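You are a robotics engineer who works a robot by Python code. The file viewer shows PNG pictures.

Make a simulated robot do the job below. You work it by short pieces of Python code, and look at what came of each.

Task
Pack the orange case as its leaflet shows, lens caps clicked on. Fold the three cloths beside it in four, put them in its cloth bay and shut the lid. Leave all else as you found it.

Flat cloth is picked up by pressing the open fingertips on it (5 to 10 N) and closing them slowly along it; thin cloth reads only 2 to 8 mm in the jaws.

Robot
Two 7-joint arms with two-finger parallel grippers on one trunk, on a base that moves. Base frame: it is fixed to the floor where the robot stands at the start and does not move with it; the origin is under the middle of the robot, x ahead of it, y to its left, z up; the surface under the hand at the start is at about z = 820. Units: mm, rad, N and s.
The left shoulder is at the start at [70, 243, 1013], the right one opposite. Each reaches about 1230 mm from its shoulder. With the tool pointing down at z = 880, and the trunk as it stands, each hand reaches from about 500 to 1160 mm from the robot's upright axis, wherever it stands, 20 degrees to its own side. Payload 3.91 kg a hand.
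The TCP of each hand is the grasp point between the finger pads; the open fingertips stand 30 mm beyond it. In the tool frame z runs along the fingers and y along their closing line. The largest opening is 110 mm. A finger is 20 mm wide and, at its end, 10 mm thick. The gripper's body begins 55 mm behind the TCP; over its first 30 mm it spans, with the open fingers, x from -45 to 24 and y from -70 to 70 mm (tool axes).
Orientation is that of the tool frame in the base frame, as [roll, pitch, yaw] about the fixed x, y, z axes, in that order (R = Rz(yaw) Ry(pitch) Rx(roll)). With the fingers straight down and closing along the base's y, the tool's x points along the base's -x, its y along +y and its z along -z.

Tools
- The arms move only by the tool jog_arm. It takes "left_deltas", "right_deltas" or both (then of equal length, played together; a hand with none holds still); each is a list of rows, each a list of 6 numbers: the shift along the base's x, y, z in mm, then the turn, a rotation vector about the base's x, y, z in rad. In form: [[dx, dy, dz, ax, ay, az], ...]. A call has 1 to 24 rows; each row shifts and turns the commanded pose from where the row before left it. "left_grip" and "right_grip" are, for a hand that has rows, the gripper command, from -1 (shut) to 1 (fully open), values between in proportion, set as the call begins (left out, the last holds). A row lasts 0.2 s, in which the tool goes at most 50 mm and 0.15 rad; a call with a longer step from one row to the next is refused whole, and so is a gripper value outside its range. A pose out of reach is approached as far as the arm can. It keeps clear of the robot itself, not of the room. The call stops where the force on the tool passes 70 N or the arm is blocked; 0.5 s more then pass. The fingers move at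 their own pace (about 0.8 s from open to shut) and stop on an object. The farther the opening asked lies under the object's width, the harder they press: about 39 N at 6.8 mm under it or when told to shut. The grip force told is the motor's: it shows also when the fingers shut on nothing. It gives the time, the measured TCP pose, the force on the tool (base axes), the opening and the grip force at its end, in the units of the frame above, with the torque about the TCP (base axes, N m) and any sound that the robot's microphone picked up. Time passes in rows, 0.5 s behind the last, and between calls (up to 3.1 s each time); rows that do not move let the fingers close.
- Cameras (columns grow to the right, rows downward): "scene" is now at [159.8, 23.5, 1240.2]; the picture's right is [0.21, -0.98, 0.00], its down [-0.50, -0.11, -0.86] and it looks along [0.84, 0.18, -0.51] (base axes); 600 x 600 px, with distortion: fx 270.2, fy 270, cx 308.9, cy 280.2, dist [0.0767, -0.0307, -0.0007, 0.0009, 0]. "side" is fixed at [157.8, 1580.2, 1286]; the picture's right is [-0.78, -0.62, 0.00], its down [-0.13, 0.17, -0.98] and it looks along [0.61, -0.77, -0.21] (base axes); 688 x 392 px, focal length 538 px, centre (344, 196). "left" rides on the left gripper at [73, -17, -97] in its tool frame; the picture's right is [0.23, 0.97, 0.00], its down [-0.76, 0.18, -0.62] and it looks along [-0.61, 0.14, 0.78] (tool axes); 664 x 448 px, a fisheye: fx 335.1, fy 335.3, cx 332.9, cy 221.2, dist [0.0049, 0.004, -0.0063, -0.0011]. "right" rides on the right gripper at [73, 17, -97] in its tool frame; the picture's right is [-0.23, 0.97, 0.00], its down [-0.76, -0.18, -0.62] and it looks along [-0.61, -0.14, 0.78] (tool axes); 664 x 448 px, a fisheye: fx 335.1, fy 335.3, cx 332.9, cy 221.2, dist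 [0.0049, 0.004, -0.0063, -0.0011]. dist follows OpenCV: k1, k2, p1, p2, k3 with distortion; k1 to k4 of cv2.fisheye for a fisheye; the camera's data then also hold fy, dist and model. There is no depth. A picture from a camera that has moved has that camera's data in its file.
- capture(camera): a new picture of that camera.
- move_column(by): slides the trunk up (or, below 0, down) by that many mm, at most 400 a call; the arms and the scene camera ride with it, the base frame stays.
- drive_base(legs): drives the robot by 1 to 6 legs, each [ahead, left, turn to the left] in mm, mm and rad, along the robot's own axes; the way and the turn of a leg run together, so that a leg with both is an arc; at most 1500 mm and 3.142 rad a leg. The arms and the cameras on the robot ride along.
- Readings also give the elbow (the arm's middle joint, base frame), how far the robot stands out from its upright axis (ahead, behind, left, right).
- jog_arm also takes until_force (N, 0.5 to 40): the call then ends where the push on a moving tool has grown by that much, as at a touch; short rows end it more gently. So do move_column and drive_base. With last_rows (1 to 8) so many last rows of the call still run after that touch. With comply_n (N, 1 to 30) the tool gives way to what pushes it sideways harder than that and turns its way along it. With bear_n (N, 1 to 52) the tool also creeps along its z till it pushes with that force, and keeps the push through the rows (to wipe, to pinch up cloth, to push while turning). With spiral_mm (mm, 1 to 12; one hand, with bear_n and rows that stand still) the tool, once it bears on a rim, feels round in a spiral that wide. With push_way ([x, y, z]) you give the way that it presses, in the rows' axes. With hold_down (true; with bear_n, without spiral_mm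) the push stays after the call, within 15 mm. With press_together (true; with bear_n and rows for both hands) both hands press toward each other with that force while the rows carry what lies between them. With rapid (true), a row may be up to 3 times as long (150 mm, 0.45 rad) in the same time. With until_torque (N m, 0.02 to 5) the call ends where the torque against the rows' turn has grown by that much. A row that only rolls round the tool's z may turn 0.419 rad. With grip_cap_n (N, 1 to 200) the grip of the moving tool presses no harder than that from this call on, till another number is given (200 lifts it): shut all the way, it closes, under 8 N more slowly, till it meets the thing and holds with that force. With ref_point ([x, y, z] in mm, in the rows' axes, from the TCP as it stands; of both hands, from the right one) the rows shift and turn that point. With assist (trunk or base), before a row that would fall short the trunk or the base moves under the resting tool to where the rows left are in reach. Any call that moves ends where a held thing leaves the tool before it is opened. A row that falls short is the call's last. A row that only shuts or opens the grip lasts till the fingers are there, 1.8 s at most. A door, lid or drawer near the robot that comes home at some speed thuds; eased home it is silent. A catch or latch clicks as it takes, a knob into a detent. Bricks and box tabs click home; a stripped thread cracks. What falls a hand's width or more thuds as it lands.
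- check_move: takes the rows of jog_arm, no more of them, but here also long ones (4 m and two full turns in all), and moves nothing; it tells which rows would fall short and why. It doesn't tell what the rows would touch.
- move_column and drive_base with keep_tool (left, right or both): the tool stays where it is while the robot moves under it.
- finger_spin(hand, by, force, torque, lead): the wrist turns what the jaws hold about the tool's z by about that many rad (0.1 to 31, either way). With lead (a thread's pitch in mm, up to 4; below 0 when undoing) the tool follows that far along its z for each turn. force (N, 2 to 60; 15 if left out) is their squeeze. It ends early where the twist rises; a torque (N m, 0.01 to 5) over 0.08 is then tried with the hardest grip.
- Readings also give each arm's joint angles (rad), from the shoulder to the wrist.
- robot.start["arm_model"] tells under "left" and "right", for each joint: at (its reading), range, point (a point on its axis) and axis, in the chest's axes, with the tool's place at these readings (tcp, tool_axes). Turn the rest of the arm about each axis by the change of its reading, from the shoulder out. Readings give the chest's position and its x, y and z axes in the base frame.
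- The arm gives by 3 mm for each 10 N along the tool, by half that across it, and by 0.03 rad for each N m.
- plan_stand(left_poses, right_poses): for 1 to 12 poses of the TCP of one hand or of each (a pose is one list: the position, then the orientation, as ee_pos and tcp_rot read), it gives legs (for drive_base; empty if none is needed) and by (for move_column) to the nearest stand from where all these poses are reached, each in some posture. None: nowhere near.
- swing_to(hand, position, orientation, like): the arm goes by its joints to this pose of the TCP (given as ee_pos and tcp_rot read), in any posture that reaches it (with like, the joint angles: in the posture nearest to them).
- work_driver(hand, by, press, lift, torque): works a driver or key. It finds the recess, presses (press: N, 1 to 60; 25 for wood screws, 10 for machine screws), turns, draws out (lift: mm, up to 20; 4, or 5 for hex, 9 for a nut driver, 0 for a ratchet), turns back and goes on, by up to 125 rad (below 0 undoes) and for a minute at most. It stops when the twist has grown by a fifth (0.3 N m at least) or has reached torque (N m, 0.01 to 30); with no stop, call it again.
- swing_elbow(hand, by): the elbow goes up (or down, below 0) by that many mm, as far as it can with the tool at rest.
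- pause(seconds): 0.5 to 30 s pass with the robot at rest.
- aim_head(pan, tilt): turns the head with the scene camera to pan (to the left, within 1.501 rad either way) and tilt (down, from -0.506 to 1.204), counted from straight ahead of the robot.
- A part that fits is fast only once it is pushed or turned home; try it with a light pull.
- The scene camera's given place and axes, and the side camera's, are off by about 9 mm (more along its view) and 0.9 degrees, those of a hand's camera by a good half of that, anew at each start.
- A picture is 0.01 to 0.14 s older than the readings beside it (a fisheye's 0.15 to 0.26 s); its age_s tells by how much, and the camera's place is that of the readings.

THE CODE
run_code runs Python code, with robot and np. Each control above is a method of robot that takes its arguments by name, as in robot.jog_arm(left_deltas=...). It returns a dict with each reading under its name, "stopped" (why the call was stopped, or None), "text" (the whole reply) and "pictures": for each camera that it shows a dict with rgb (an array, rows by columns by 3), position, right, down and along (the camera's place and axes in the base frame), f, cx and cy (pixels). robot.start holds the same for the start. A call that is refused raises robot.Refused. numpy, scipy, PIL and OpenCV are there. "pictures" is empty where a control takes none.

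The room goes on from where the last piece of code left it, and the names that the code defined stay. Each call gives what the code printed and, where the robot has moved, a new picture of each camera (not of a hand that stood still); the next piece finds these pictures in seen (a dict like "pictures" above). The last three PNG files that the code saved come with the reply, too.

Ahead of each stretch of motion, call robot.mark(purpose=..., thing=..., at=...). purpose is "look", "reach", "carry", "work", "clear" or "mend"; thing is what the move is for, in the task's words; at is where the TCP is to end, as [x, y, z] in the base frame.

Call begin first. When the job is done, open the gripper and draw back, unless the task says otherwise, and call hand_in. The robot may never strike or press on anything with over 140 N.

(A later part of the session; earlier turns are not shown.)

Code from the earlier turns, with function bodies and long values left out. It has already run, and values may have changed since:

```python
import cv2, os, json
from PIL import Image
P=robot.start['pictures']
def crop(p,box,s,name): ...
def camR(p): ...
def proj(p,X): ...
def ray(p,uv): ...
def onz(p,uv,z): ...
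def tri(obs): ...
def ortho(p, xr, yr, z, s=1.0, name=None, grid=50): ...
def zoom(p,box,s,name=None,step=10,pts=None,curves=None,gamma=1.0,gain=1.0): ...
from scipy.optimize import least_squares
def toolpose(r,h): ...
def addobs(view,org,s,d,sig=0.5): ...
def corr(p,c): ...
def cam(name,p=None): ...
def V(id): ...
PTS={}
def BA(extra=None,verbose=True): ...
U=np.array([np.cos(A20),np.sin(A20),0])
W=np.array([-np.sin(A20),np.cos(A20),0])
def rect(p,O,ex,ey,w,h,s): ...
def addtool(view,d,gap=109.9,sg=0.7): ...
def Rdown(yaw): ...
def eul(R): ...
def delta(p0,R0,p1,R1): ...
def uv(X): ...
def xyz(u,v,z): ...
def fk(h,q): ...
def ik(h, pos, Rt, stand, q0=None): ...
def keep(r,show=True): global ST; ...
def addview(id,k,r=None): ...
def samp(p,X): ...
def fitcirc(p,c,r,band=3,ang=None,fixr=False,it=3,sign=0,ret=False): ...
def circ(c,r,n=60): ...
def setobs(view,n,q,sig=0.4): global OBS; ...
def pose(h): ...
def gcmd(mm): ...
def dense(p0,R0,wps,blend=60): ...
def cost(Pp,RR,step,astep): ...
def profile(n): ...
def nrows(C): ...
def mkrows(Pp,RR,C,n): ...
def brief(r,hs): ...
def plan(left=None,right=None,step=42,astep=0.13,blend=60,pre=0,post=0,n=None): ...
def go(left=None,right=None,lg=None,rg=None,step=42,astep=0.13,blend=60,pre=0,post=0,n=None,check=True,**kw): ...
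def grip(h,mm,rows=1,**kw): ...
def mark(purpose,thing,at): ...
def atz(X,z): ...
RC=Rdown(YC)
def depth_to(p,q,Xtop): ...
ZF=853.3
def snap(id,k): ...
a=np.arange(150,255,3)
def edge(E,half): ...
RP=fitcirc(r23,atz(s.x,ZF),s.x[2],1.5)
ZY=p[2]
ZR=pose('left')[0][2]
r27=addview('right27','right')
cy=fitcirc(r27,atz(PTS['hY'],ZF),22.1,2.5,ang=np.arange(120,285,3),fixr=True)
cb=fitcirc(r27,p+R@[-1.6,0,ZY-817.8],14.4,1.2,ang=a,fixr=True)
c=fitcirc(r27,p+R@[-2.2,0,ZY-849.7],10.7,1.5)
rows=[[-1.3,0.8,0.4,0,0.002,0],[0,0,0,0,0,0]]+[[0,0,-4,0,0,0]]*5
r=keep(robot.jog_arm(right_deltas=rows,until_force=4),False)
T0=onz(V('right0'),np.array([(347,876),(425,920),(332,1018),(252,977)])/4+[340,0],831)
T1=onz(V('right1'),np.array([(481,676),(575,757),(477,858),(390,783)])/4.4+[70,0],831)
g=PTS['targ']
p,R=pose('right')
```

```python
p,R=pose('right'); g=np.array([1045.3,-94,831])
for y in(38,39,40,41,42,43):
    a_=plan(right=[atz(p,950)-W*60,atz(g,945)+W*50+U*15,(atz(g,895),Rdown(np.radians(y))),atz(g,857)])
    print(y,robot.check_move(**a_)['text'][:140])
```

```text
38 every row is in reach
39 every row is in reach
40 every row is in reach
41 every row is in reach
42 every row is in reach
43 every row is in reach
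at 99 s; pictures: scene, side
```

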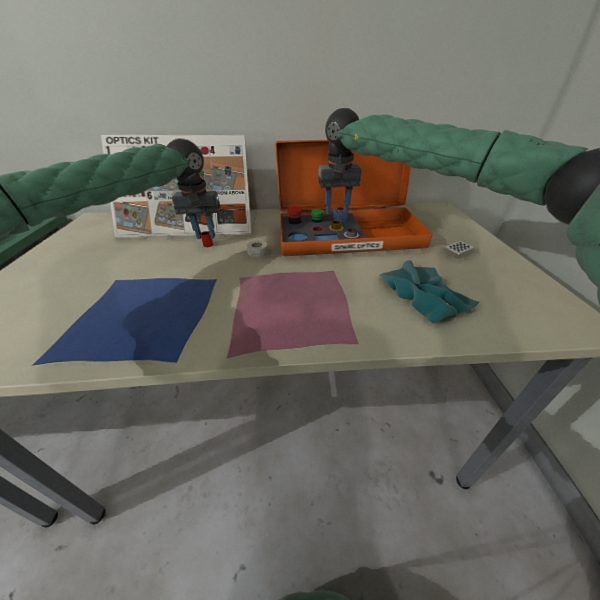

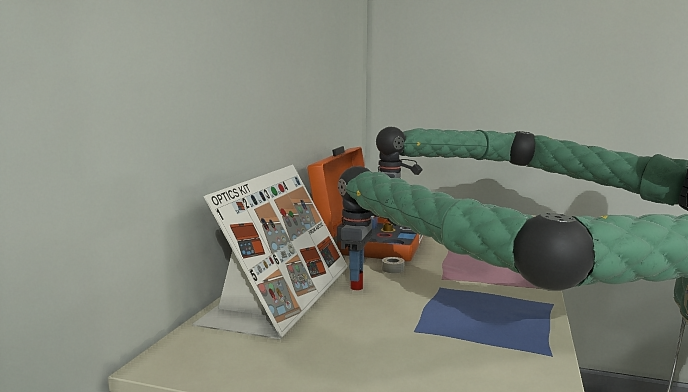

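```python
RT=Rdown(np.radians(42.5))
p,R=pose('right'); pl,Rl=pose('left'); t=PTS['hR']
mark('carry','red tube (left hand); the right hand goes to the checker target',atz(t,894))
go(right=[atz(p,950)-W*60,atz(g,945)+W*50+U*15,(atz(g,895),RT)],left=[atz(pl,955),atz(t,955)+W*30-U*3,(atz(t,928),RC)],rg=88,blend=40)
l8=snap('left8','left'); r29=snap('right29','right')
cy=fitcirc(l8,atz(PTS['hR'],ZF),22.1,2.5,ang=np.arange(110,295,3)); print(cy)
p,R=pose('left')
c=fitcirc(l8,p+R@[0,0,ZR-858.7],10.7,2); print('tube top',R.T@(c[0]-p),c[1:])
cb=fitcirc(l8,p+R@[0,0,ZR-817.8],14.3,2.2,ang=a,fixr=True); print('tube bottom',R.T@(cb[0]-p),cb[1:])
zoom(l8,(265,70,385,215),7,'b.png',gamma=0.7,curves=[proj(l8,circ(cy[0],cy[1])),proj(l8,circ(cb[0],cb[1]))])
zoom(r29,(240,70,440,230),6,'a.png')
```

```text
left uv [1059.1  -45.9  928.1] xyz [1010.9  319.1  928.1] rot [-0.09  0.   22.89] gap 28.3 gF 22.5 F [0.0, 0.0, -0.3] T [-0.02, -0.01, 0.0] elbow [ 727.  341. 1081.] q [1.695, 0.218, -1.552, 1.159, 1.658, -1.651, 1.0]
right uv [ 950.6 -445.4  896.1] xyz [1045.6  -93.4  896.1] rot [ 0.02  0.11 42.32] gap 87.8 gF 0.1 F [0.0, -0.2, 0.2] T [0.03, 0.0, -0.02] elbow [ 496. -670. 1052.] q [1.698, 1.038, -1.593, 1.592, -1.513, 1.651, -2.979]
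t 102.9 stopped: None | ["left joints allow a turn about the tool's z of: [3.84, -1.92]", "right joints allow a turn about the tool's z of: [5.934, 0.0]"]
(array([1010.28,  320.75,  853.3 ]), np.float64(22.247822561746087), np.float64(0.06633146380604593), np.float64(1.0))
tube top [ 0.09  0.24 17.  ] (np.float64(10.746644742041846), np.float64(0.09783508276388275), np.float64(1.0))
tube bottom [ 0.54  0.43 57.9 ] (14.3, np.float64(0.09816730192819456), np.float64(1.0))
at 103 s; pictures: scene, right, left, side, b.png, a.png
```

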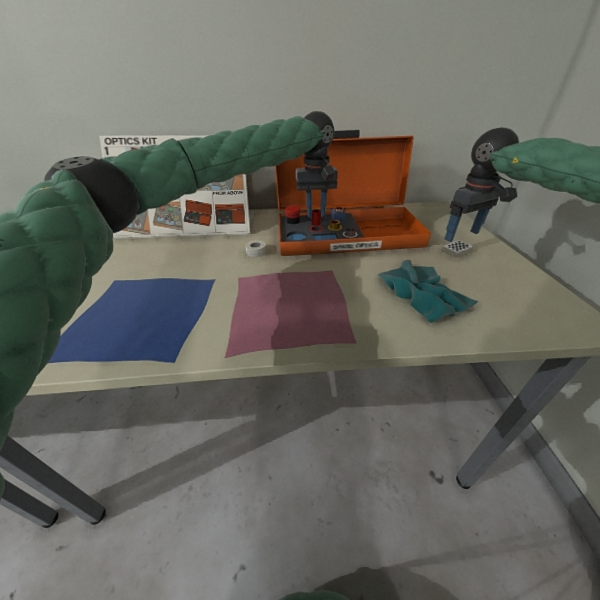

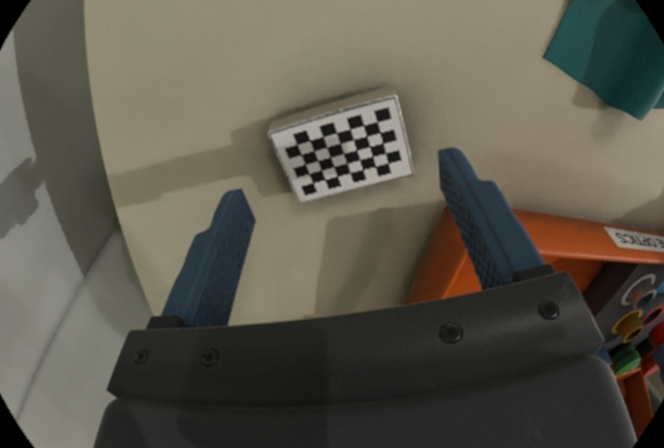

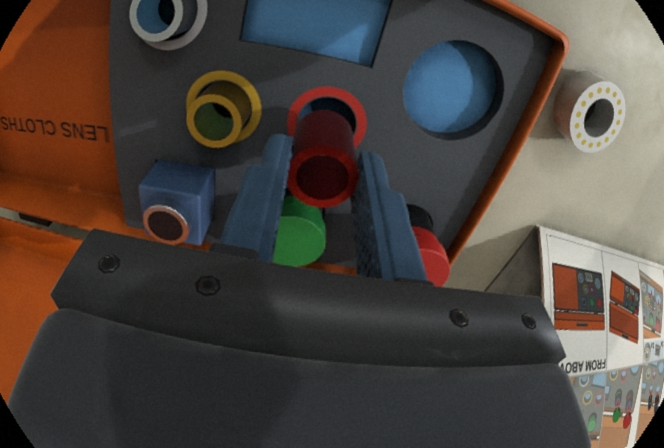

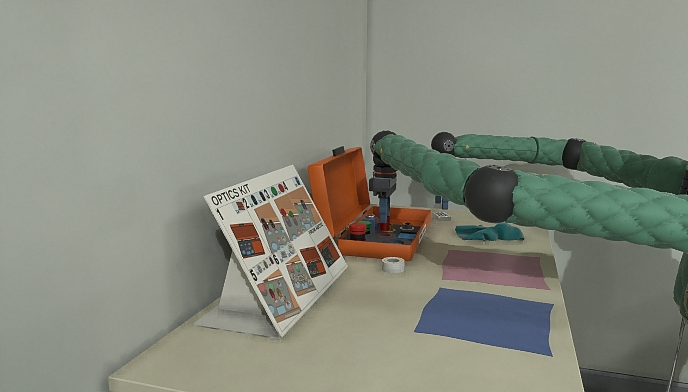

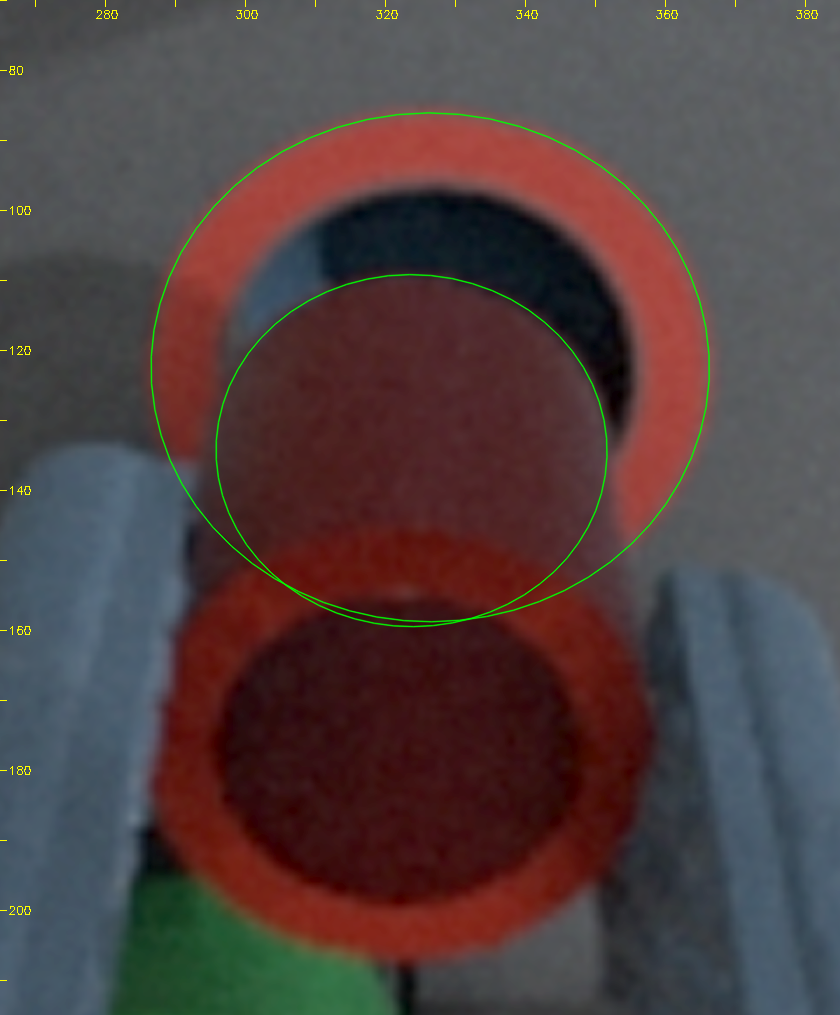

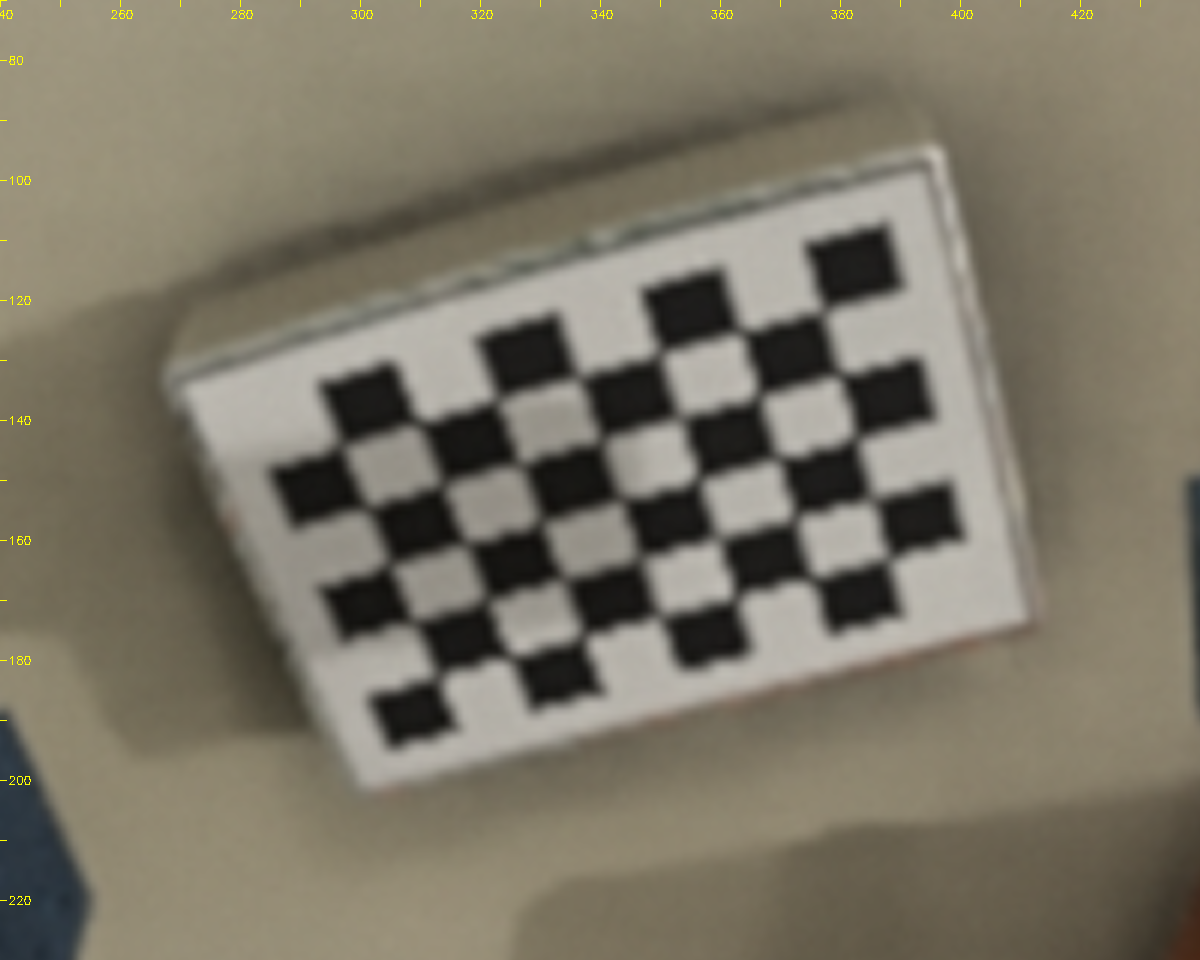

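```python
def shift(a_,b_,box):
    x0,y0,x1,y1=box; A=cv2.cvtColor(a_[y0:y1,x0:x1],cv2.COLOR_RGB2GRAY).astype(np.float32); B=cv2.cvtColor(b_[y0:y1,x0:x1],cv2.COLOR_RGB2GRAY).astype(np.float32)
    M=np.eye(2,3,dtype=np.float32); return cv2.findTransformECC(A,B,M,cv2.MOTION_TRANSLATION)[1][:,2]
print('case in side view moved (px):',shift(P['side']['rgb'],seen['side']['rgb'],(330,235,380,260)),shift(P['side']['rgb'],seen['side']['rgb'],(404,235,425,262)))
off=np.array([0.5,0.3,57.9])
t=cy[0]-RC@off*[1,1,0]; print(t)
go(left=[(atz(t,914),RC)],step=6)
l9=snap('left9','left'); p,R=pose('left')
cy=fitcirc(l9,atz(cy[0],ZF),22.2,2.5,ang=np.arange(130,275,3),fixr=True); e=cy[0]-(p+R@off); print(cy,e)
assert np.linalg.norm(e[:2])<3
rows=[[e[0],e[1],-1,0,0,0]]+[[0,0,-4,0,0,0]]*6
r=keep(robot.jog_arm(left_deltas=rows,until_force=4),False); brief(r,['left'])
```

```text
case in side view moved (px): [0.   0.13] [ 0.36 -0.36]
[1010.85  320.67  853.3 ]
left uv [1059.3  -44.7  914.2] xyz [1010.7  320.3  914.2] rot [ 0.09  0.11 22.38] gap 28.3 gF 22.2 F [0.2, 0.4, -0.5] T [-0.05, 0.03, 0.0] elbow [ 728.  343. 1073.] q [1.681, 0.22, -1.555, 1.164, 1.648, -1.641, 0.993]
t 104.2 stopped: None | ["left joints allow a turn about the tool's z of: [3.84, -1.92]"]
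(array([1010.86,  317.91,  853.3 ]), 22.2, np.float64(0.03391093062639072), np.float64(1.0)) [ 0.88 -2.52 -3.  ]
left uv [1059.6  -47.5  911.6] xyz [1011.9  317.8  911.6] rot [ 0.09  0.   22.38] gap 28.3 gF 23.0 F [-0.2, 0.2, -0.2] T [-0.03, -0.03, 0.01] elbow [ 729.  340. 1071.] q [1.676, 0.216, -1.553, 1.161, 1.642, -1.641, 0.993]
t 105.4 stopped: stopped in row 4 (left hand): the force on the tool changed by as much as was asked; the commanded pose now lies on the row's line, as far along as the tool got | ["left joints allow a turn about the tool's z of: [3.84, -1.92]", "stopped in row 4 (left hand): the force on the tool changed by as much as was asked; the commanded pose now lies on the row's line, as far along as the tool got"]
at 105 s; pictures: scene, left, side
```

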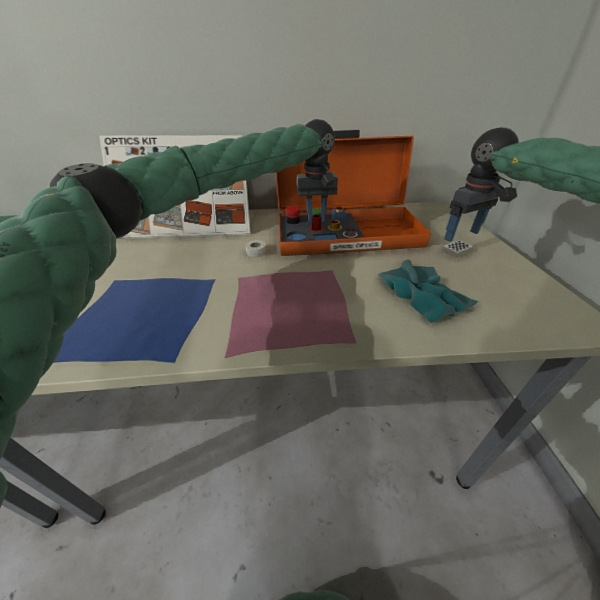

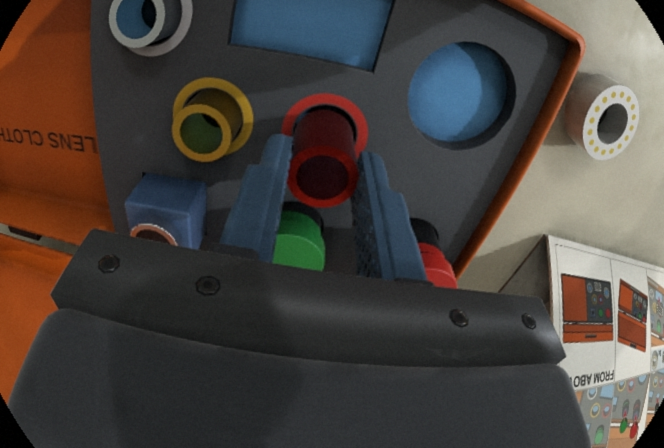

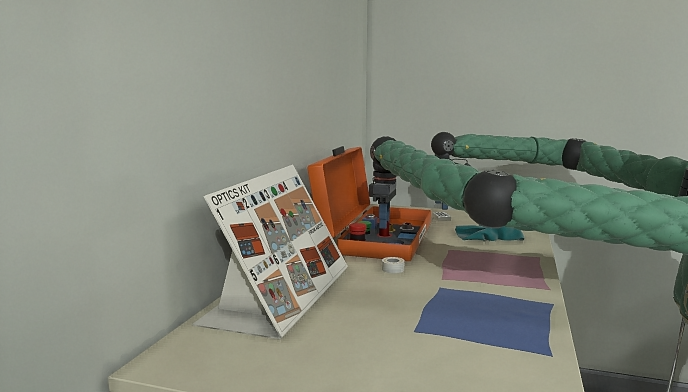

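```python
l10=addview('left10','left'); p,R=pose('left')
cy=fitcirc(l10,atz(cy[0],ZF),22.2,3,ang=np.arange(130,275,3),fixr=True); e=cy[0]-(p+R@off); print(cy,e)
cb=fitcirc(l10,p+R@off,14.3,1.2,ang=a,fixr=True); print(R.T@(cb[0]-p),cb)
for v in('left8','left9','left10'):
    print(v,fitcirc(V(v),atz(RP[0],ZF),29.9,3)[:2])
Image.fromarray(np.hstack([zoom(V(v),(275,80,380,170),7,gamma=0.55) for v in('left9','left10')])).save('a.png')
```

```text
(array([1010.81,  317.86,  853.3 ]), 22.2, np.float64(0.02454707744034934), np.float64(1.0)) [-0.48 -0.11 -0.4 ]
[ 0.49  0.13 57.9 ] (array([1011.36,  317.82,  853.7 ]), 14.3, np.float64(0.09356358010251853), np.float64(1.0))
left8 (array([950.45, 365.47, 853.3 ]), np.float64(30.049352331035966))
left9 (array([951.08, 362.64, 853.3 ]), np.float64(30.04570684376524))
left10 (array([951.07, 362.64, 853.3 ]), np.float64(30.03895412299912))
at 105 s; pictures: a.png
```

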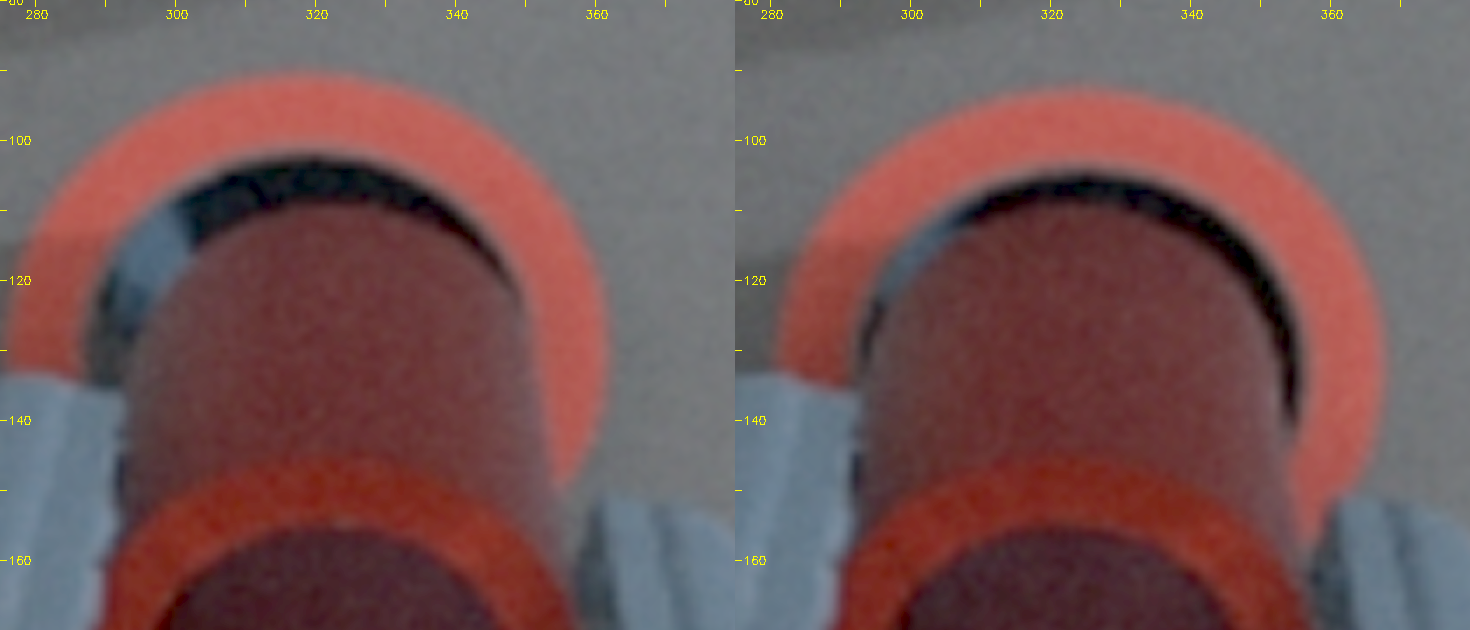

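```python
rows=[[-0.7,-0.2,0,0,0,0],[0,0,-1,0,0,0]]+[[0,0,-4.4,0,0,0]]*5
r=keep(robot.jog_arm(left_deltas=rows,until_force=4),False); brief(r,['left'])
```

```text
left uv [1058.6  -47.   895.5] xyz [1010.8  317.9  895.5] rot [-0.02  0.11 22.38] gap 28.3 gF 22.4 F [-0.2, -0.3, -0.1] T [0.03, -0.03, 0.0] elbow [ 729.  342. 1061.] q [1.658, 0.22, -1.552, 1.169, 1.628, -1.63, 0.998]
t 107.3 stopped: stopped in row 7 (left hand): the force on the tool changed by as much as was asked; the commanded pose now lies on the row's line, as far along as the tool got | ["left joints allow a turn about the tool's z of: [3.84, -1.92]", "stopped in row 7 (left hand): the force on the tool changed by as much as was asked; the commanded pose now lies on the row's line, as far along as the tool got"]
at 107 s; pictures: scene, left, side
```

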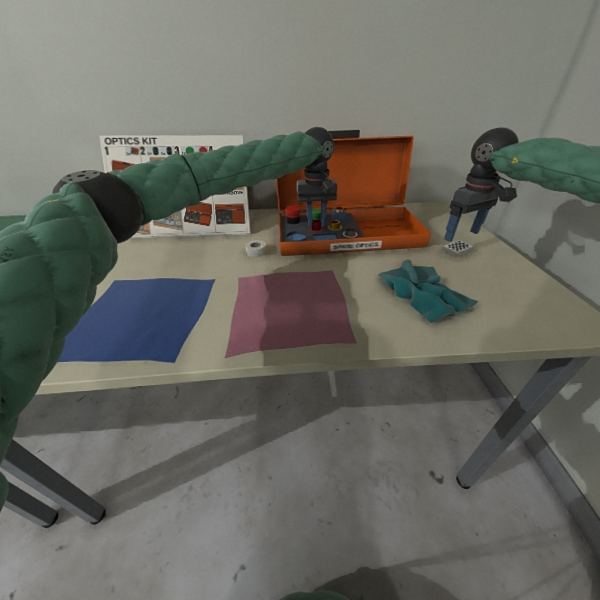

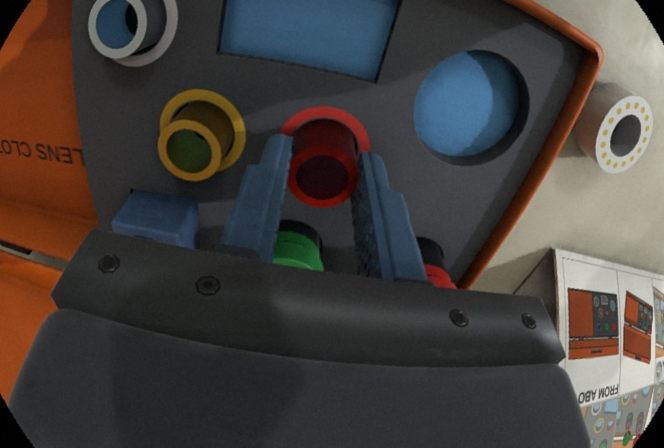

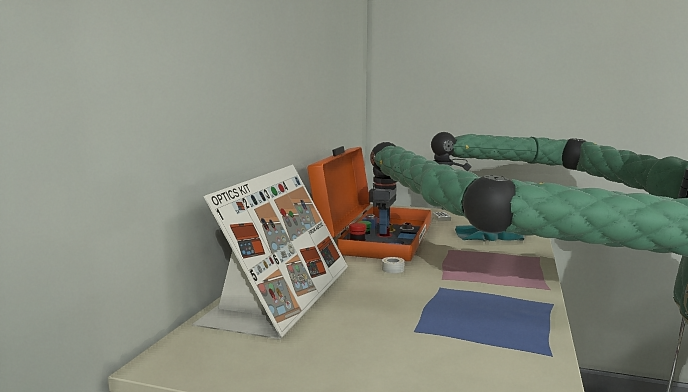

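```python
l11=addview('left11','left')
p,R=pose('left')
mark('clear','red tube',atz(p,935))
go(left=[atz(p,935)],lg=41,pre=2,step=25)
r30=snap('right30','right')
def checker(pc,guess,yaw,z,sq=7.2):
    # inner corners 7 x 4
    ex=np.array([np.cos(yaw),np.sin(yaw),0]);ey=np.array([-np.sin(yaw),np.cos(yaw),0])
    G=np.array([[i,j] for i in np.arange(4)-1.5 for j in np.arange(7)-3.])
    X=atz(guess,z)+sq*(G[:,:1]*ex+G[:,1:]*ey)
    q=proj(pc,X).astype(np.float32).reshape(-1,1,2)
    gray=cv2.cvtColor(pc['rgb'],cv2.COLOR_RGB2GRAY)
    q=cv2.cornerSubPix(gray,q.copy(),(4,4),(-1,-1),(3,40,0.01)).reshape(-1,2)
    Y=onz(pc,q,z)[:,:2]
    def f(x):
        c,s=np.cos(x[2]),np.sin(x[2]); return (x[:2]+x[3]*G@np.array([[c,s],[-s,c]])-Y).ravel()
    s=least_squares(f,[guess[0],guess[1],yaw,sq],loss='cauchy',f_scale=0.2)
    return atz(s.x,z),np.degrees(s.x[2]),s.x[3],np.median(abs(s.fun)),q
T=onz(V('right29'),np.array([(160,375),(943,143),(1042,627),(362,797)])/6+[240,70],831); print(T.mean(0),[np.linalg.norm(T[i]-T[i-1]).round(1) for i in range(4)])
ck=checker(r30,T.mean(0),np.radians(46.3),831); print(ck[:4])
zoom(r30,(240,70,440,230),5,'a.png',pts=ck[4])
ortho(V('left10'),(880,1060),(200,440),ZF,5,'b.png',grid=10);
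ortho(V('right25'),(880,1060),(200,440),ZF,5,'c.png',grid=10);
```

```text
left uv [1058.2  -47.8  935.5] xyz [1010.7  317.   935.5] rot [ 0.09  0.11 22.38] gap 41.3 gF 0.0 F [-0.4, -0.1, 0.1] T [-0.01, -0.03, -0.01] elbow [ 729.  338. 1078.] q [1.688, 0.213, -1.524, 1.152, 1.641, -1.676, 0.991]
t 108.7 stopped: None | ["left joints allow a turn about the tool's z of: [3.84, -1.92]"]
[1044.83  -91.19  831.  ] [np.float64(47.5), np.float64(69.1), np.float64(48.1), np.float64(67.3)]
(array([1044.87,  -91.26,  831.  ]), np.float64(46.12418570385193), np.float64(7.188368109072189), np.float64(0.09373730503387634))
at 109 s; pictures: scene, left, side, a.png, b.png, c.png
```

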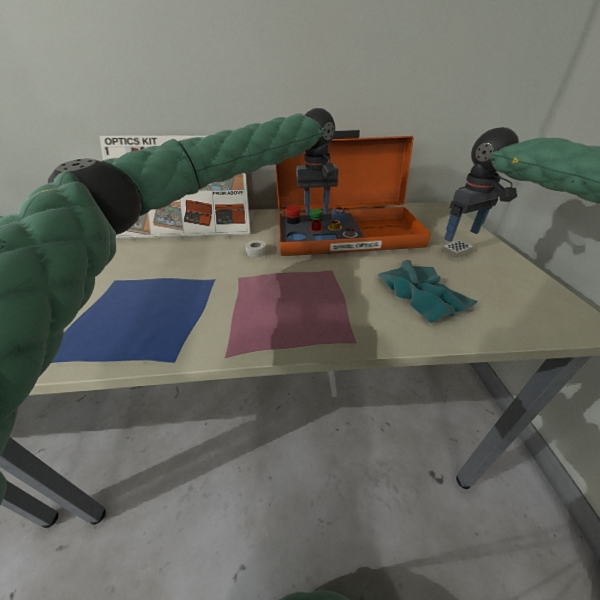

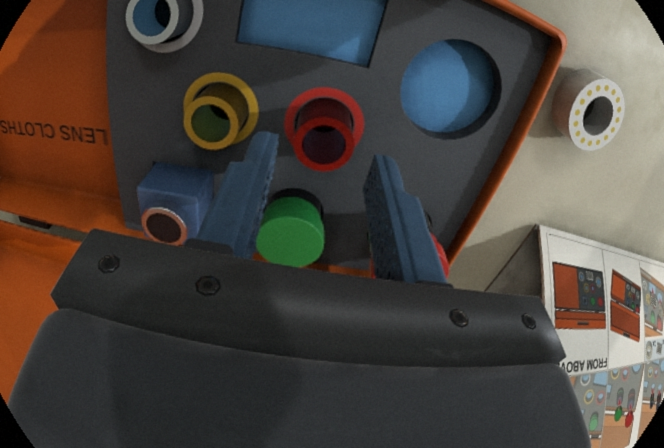

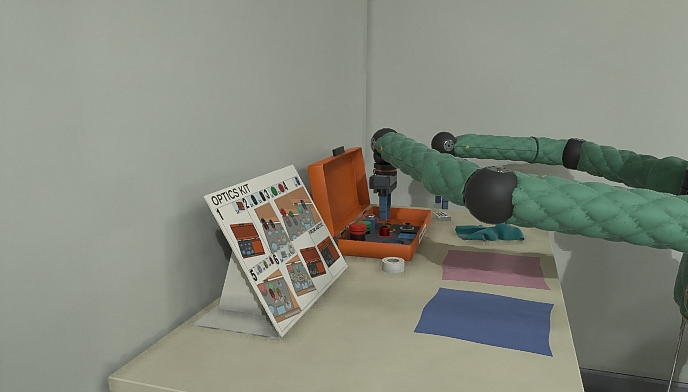

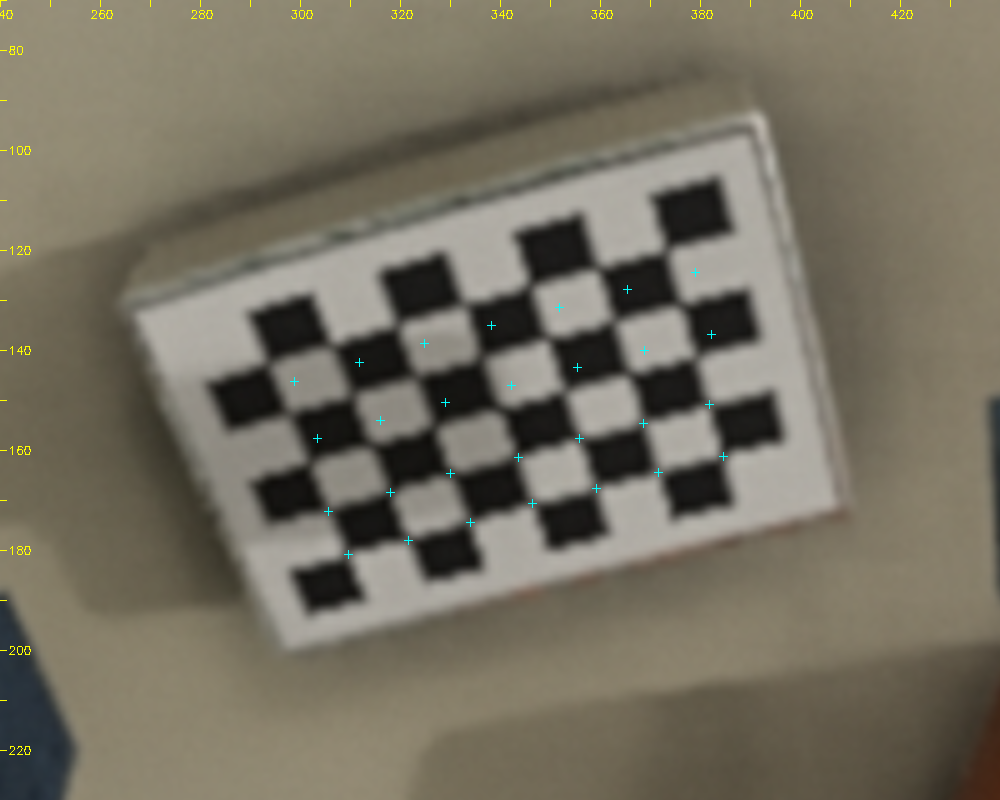

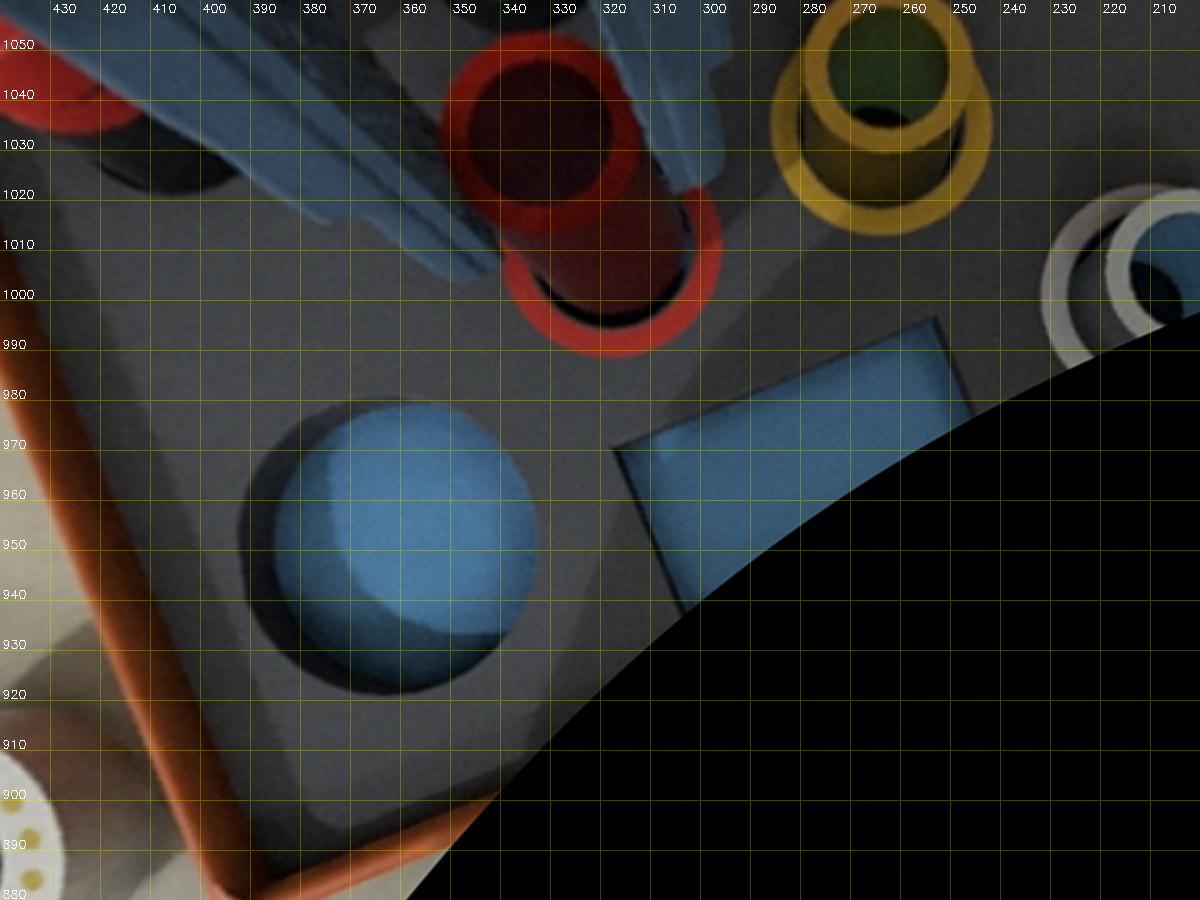

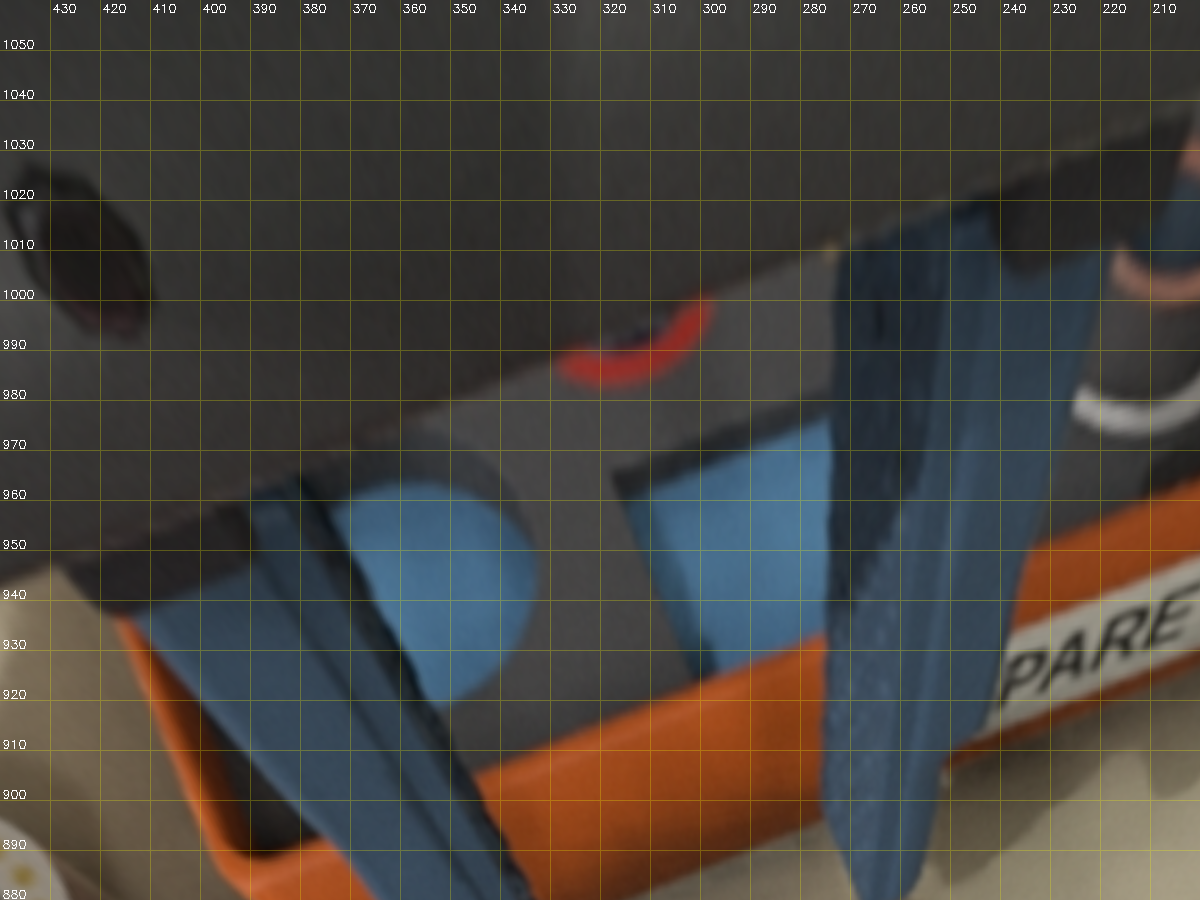

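```python
T=onz(r30,np.array([(118,298),(765,108),(850,515),(283,652)])/5+[240,70],831); print(T.mean(0))
ck=checker(r30,T.mean(0),np.radians(46.3),831); print(ck[:4]); ck=checker(r30,ck[0],np.radians(ck[1]),831,ck[2]); print(ck[:4])
print(checker(V('right29'),[1044.83,-91.19,0],np.radians(46.3),831)[:4])
print(pose('right')[0],r30['position'],V('right29')['position'])
zoom(r30,(240,70,440,230),5,'a.png',pts=ck[4])
l12=snap('left12','left')
print(fitcirc(V('left11'),PTS['ringT'],14.8,3),fitcirc(l12,PTS['ringT'],14.8,3),PTS['ringT'])
```

```text
[1044.6  -93.7  831. ]
(array([1044.5 ,  -94.17,  831.  ]), np.float64(45.432434159777415), np.float64(7.327269041983932), np.float64(0.7884255041006085))
(array([1044.39,  -95.07,  831.  ]), np.float64(45.8295049564486), np.float64(7.236823546882015), np.float64(0.6959493257118083))
(array([1044.67,  -91.95,  831.  ]), np.float64(44.933387902807546), np.float64(7.420979017585694), np.float64(0.7497168247623591))
[1045.6  -93.5  896.1] [ 976.75 -135.05  990.29] [ 976.75 -134.86  990.39]
(array([882.64, 466.68, 842.52]), np.float64(15.593929858943644), np.float64(0.06933203371394292), np.float64(1.0)) (array([881.76, 465.78, 842.52]), np.float64(13.17204231799115), np.float64(0.6605724026684179), np.float64(0.5666666666666667)) [882.37 467.   842.52]
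at 109 s; pictures: a.png
```

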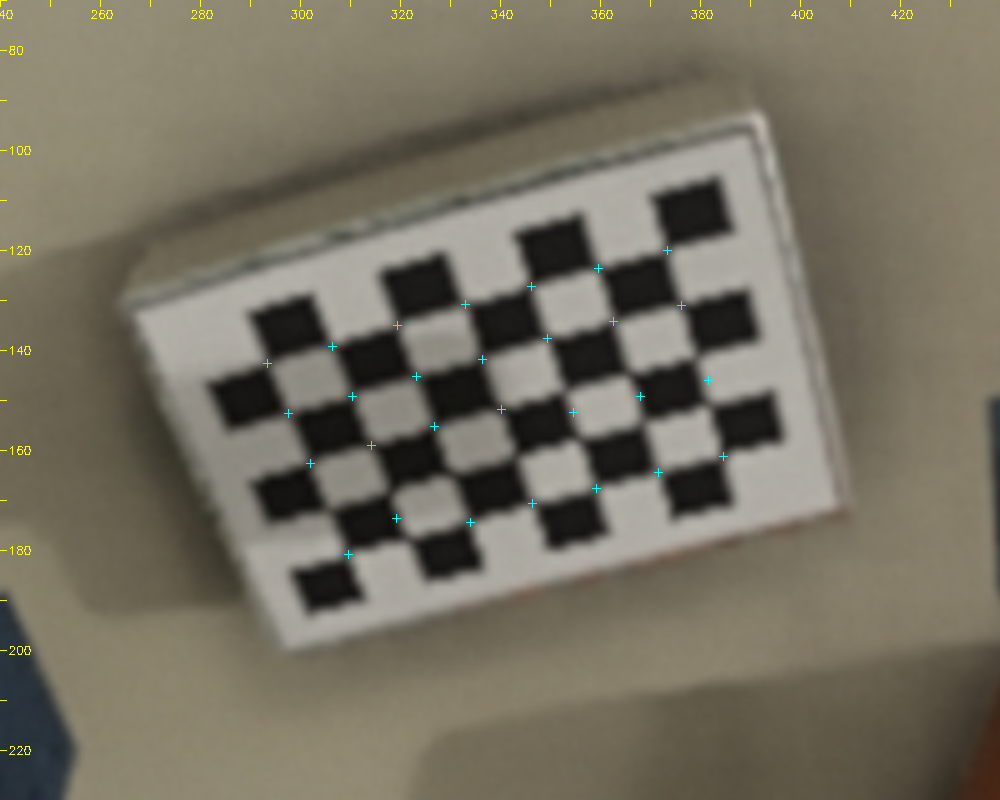

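```python
def checker(pc,guess,yaw,z,sq=7.2):
    ex=np.array([np.cos(yaw),np.sin(yaw),0]);ey=np.array([-np.sin(yaw),np.cos(yaw),0])
    G=np.array([[i,j] for i in np.arange(5)-2. for j in np.arange(7)-3.])
    X=atz(guess,z)+sq*(G[:,:1]*ex+G[:,1:]*ey)
    q=proj(pc,X).astype(np.float32).reshape(-1,1,2)
    gray=cv2.cvtColor(pc['rgb'],cv2.COLOR_RGB2GRAY)
    q=cv2.cornerSubPix(gray,q.copy(),(5,5),(-1,-1),(3,40,0.01)).reshape(-1,2)
    Y=onz(pc,q,z)[:,:2]
    def f(x):
        c,s=np.cos(x[2]),np.sin(x[2]); return (x[:2]+x[3]*np.c_[G[:,0]*x[4]/x[3],G[:,1]]@np.array([[c,s],[-s,c]])-Y).ravel()
    s=least_squares(f,[guess[0],guess[1],yaw,sq,sq],loss='cauchy',f_scale=0.2)
    return atz(s.x,z),np.degrees(s.x[2]),s.x[3:],np.median(abs(s.fun)),q
ck=checker(r30,T.mean(0),np.radians(46.1),831,7.0); print(ck[:4])
assert ck[3]<0.2 and np.linalg.norm(ck[0]-T.mean(0))<1.5
RL=Rdown(np.radians(70)); gl=np.array([882.5,466.8,842.5])
pl,Rl=pose('left')
mark('reach','checker target (right hand) and ring light (left hand)',atz(ck[0],857))
go(left=[atz(pl,950)+W*50-U*15,atz(gl,945)-W*25+U*10,(atz(gl,905),RL)],right=[(atz(ck[0],857.3),RT)],lg=78,post=1)
r=grip('right',0,grip_cap_n=35)
r31=snap('right31','right')
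ck2=checker(r31,ck[0],np.radians(44.5),831,7.0); print(ck2[:4])
zoom(r31,(230,100,450,260),5,'a.png',pts=ck2[4])
```

```text
(array([1045.35,  -93.48,  831.  ]), np.float64(46.90527572993949), array([7.15, 6.2 ]), np.float64(0.06738564216271925))
left uv [989.3 137.5 904.9] xyz [882.6 467.6 904.9] rot [ 0.21 -0.29 70.11] gap 78.4 gF 0.1 F [1.4, 0.4, -3.2] T [-0.07, 0.21, 0.0] elbow [ 666.  528. 1066.] q [1.684, 0.583, -1.564, 1.545, 1.651, -1.639, 1.841]
right uv [ 949.9 -445.9  857.7] xyz [1045.1  -94.1  857.7] rot [ 0.02  0.11 42.32] gap 87.8 gF 0.0 F [0.0, -0.2, 0.0] T [0.04, 0.0, -0.01] elbow [ 494. -672. 1037.] q [1.656, 1.045, -1.604, 1.599, -1.534, 1.602, -2.981]
t 111.5 stopped: None | ["left joints allow a turn about the tool's z of: [4.712, -1.222]", "right joints allow a turn about the tool's z of: [5.934, 0.0]"]
right uv [ 949.9 -445.6  857.7] xyz [1045.   -93.9  857.7] rot [-0.02 -0.29 42.32] gap 68.6 gF 35.0 F [-0.2, -0.5, 0.4] T [0.0, -0.01, -0.02] elbow [ 493. -673. 1037.] q [1.655, 1.047, -1.602, 1.6, -1.536, 1.597, -2.981]
t 112.7 stopped: None | ["right joints allow a turn about the tool's z of: [5.934, 0.0]"]
(array([1046.08,  -93.32,  831.  ]), np.float64(46.67025068341022), array([7.19, 6.25]), np.float64(0.053889370009393645))
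at 113 s; pictures: scene, right, left, side, a.png
```

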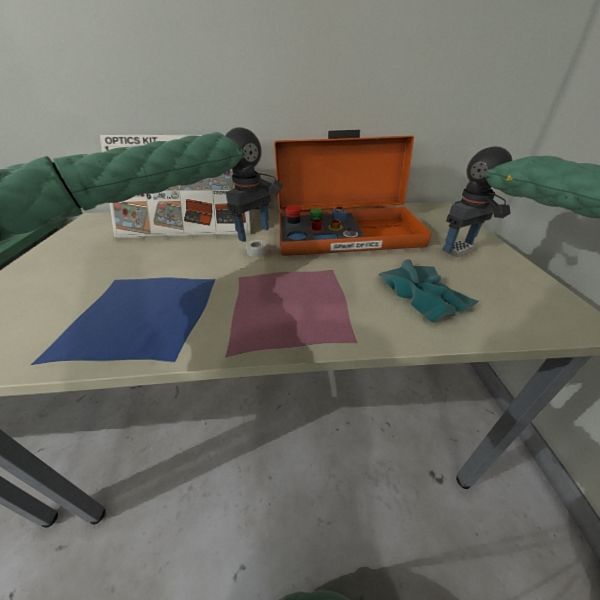

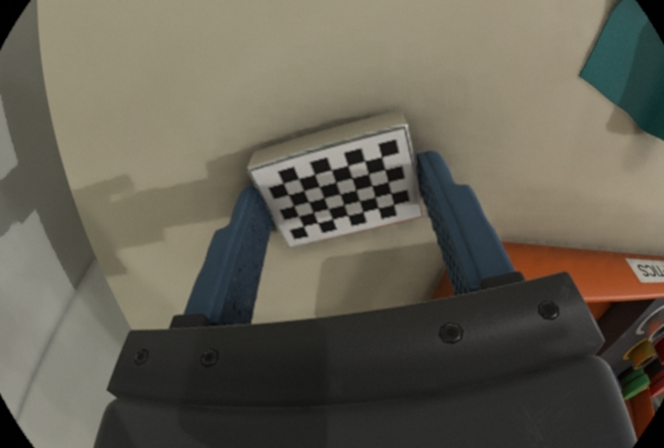

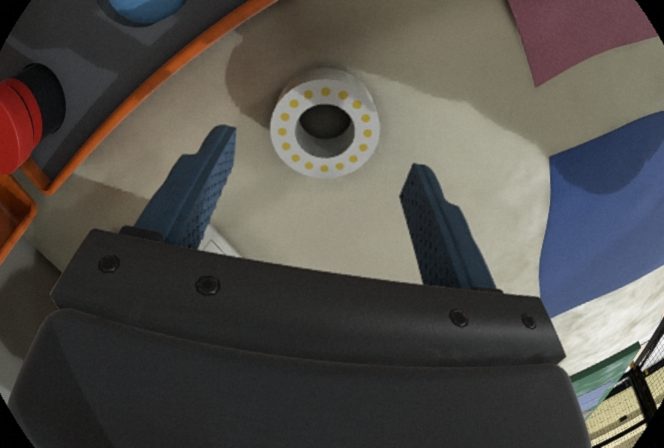

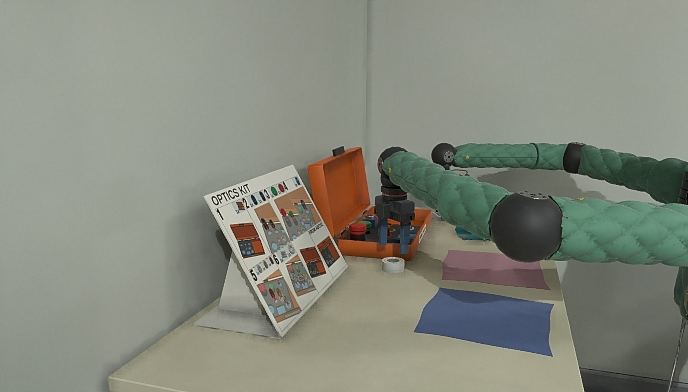

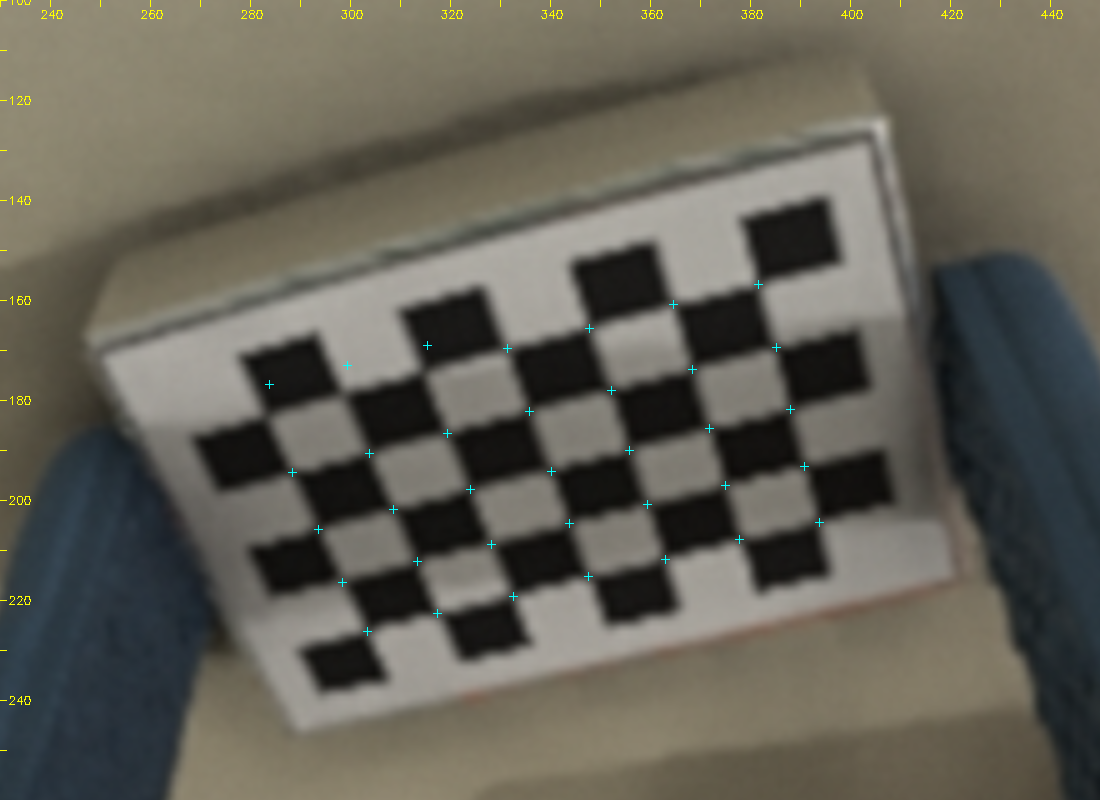

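```python
l13=addview('left13','left')
c=fitcirc(l13,gl,15.3,2.5); c2=fitcirc(l13,c[0],29,2,ang=np.arange(-20,160,3)); print(c,c2)
gl=c[0]
p,R=pose('right'); ZT=p[2]; offT=R.T@(ck2[0]-p); dyT=ck2[1]-42.32; print(offT,dyT)
TPc=np.array([960.5,275.8,ZF]); Rt=Rdown(np.radians(22.1-dyT)); t=TPc-Rt@offT
mark('carry','checker target',atz(t,888))
go(right=[atz(p,940),atz(t,940)-W*35,(atz(t,912),Rt)],left=[(atz(gl,865),RL)],blend=40,post=3)
r32=snap('right32','right'); p,R=pose('right')
ck3=checker(r32,p+R@offT,np.radians(22.1),p[2]-offT[2],7.0); print(ck3[:4],R.T@(ck3[0]-p))
zoom(r32,(220,70,460,260),5,'a.png',pts=ck3[4],gamma=0.7)
```

```text
(array([882.18, 468.53, 842.5 ]), np.float64(15.65475879121408), np.float64(0.07335751386246336), np.float64(1.0)) (array([882.21, 468.55, 842.5 ]), np.float64(28.806144513916067), np.float64(0.09546531139040937), np.float64(1.0))
[-1.06 -0.29 26.71] 4.350250683410216
left uv [988.5 137.7 864.3] xyz [881.8 467.5 864.3] rot [-0.09  0.11 69.99] gap 78.4 gF 0.1 F [1.4, 0.6, -2.5] T [-0.09, 0.21, -0.01] elbow [ 666.  530. 1046.] q [1.639, 0.588, -1.574, 1.56, 1.618, -1.597, 1.848]
right uv [995.5 -69.8 912. ] xyz [959.3 274.9 912. ] rot [ 0.09  0.11 17.91] gap 68.6 gF 35.2 F [0.0, -0.3, -1.0] T [0.03, 0.01, -0.01] elbow [ 674. -464. 1080.] q [1.709, 0.525, -1.59, 1.506, -1.463, 1.621, -2.126]
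t 116.6 stopped: None | ["left joints allow a turn about the tool's z of: [4.712, -1.047]", "right joints allow a turn about the tool's z of: [5.236, -0.698]"]
(array([960.61, 274.72, 885.29]), np.float64(22.247041241872505), array([7.17, 6.2 ]), np.float64(0.054155496504364464)) [-1.25 -0.62 26.7 ]
at 117 s; pictures: scene, right, left, side, a.png
```

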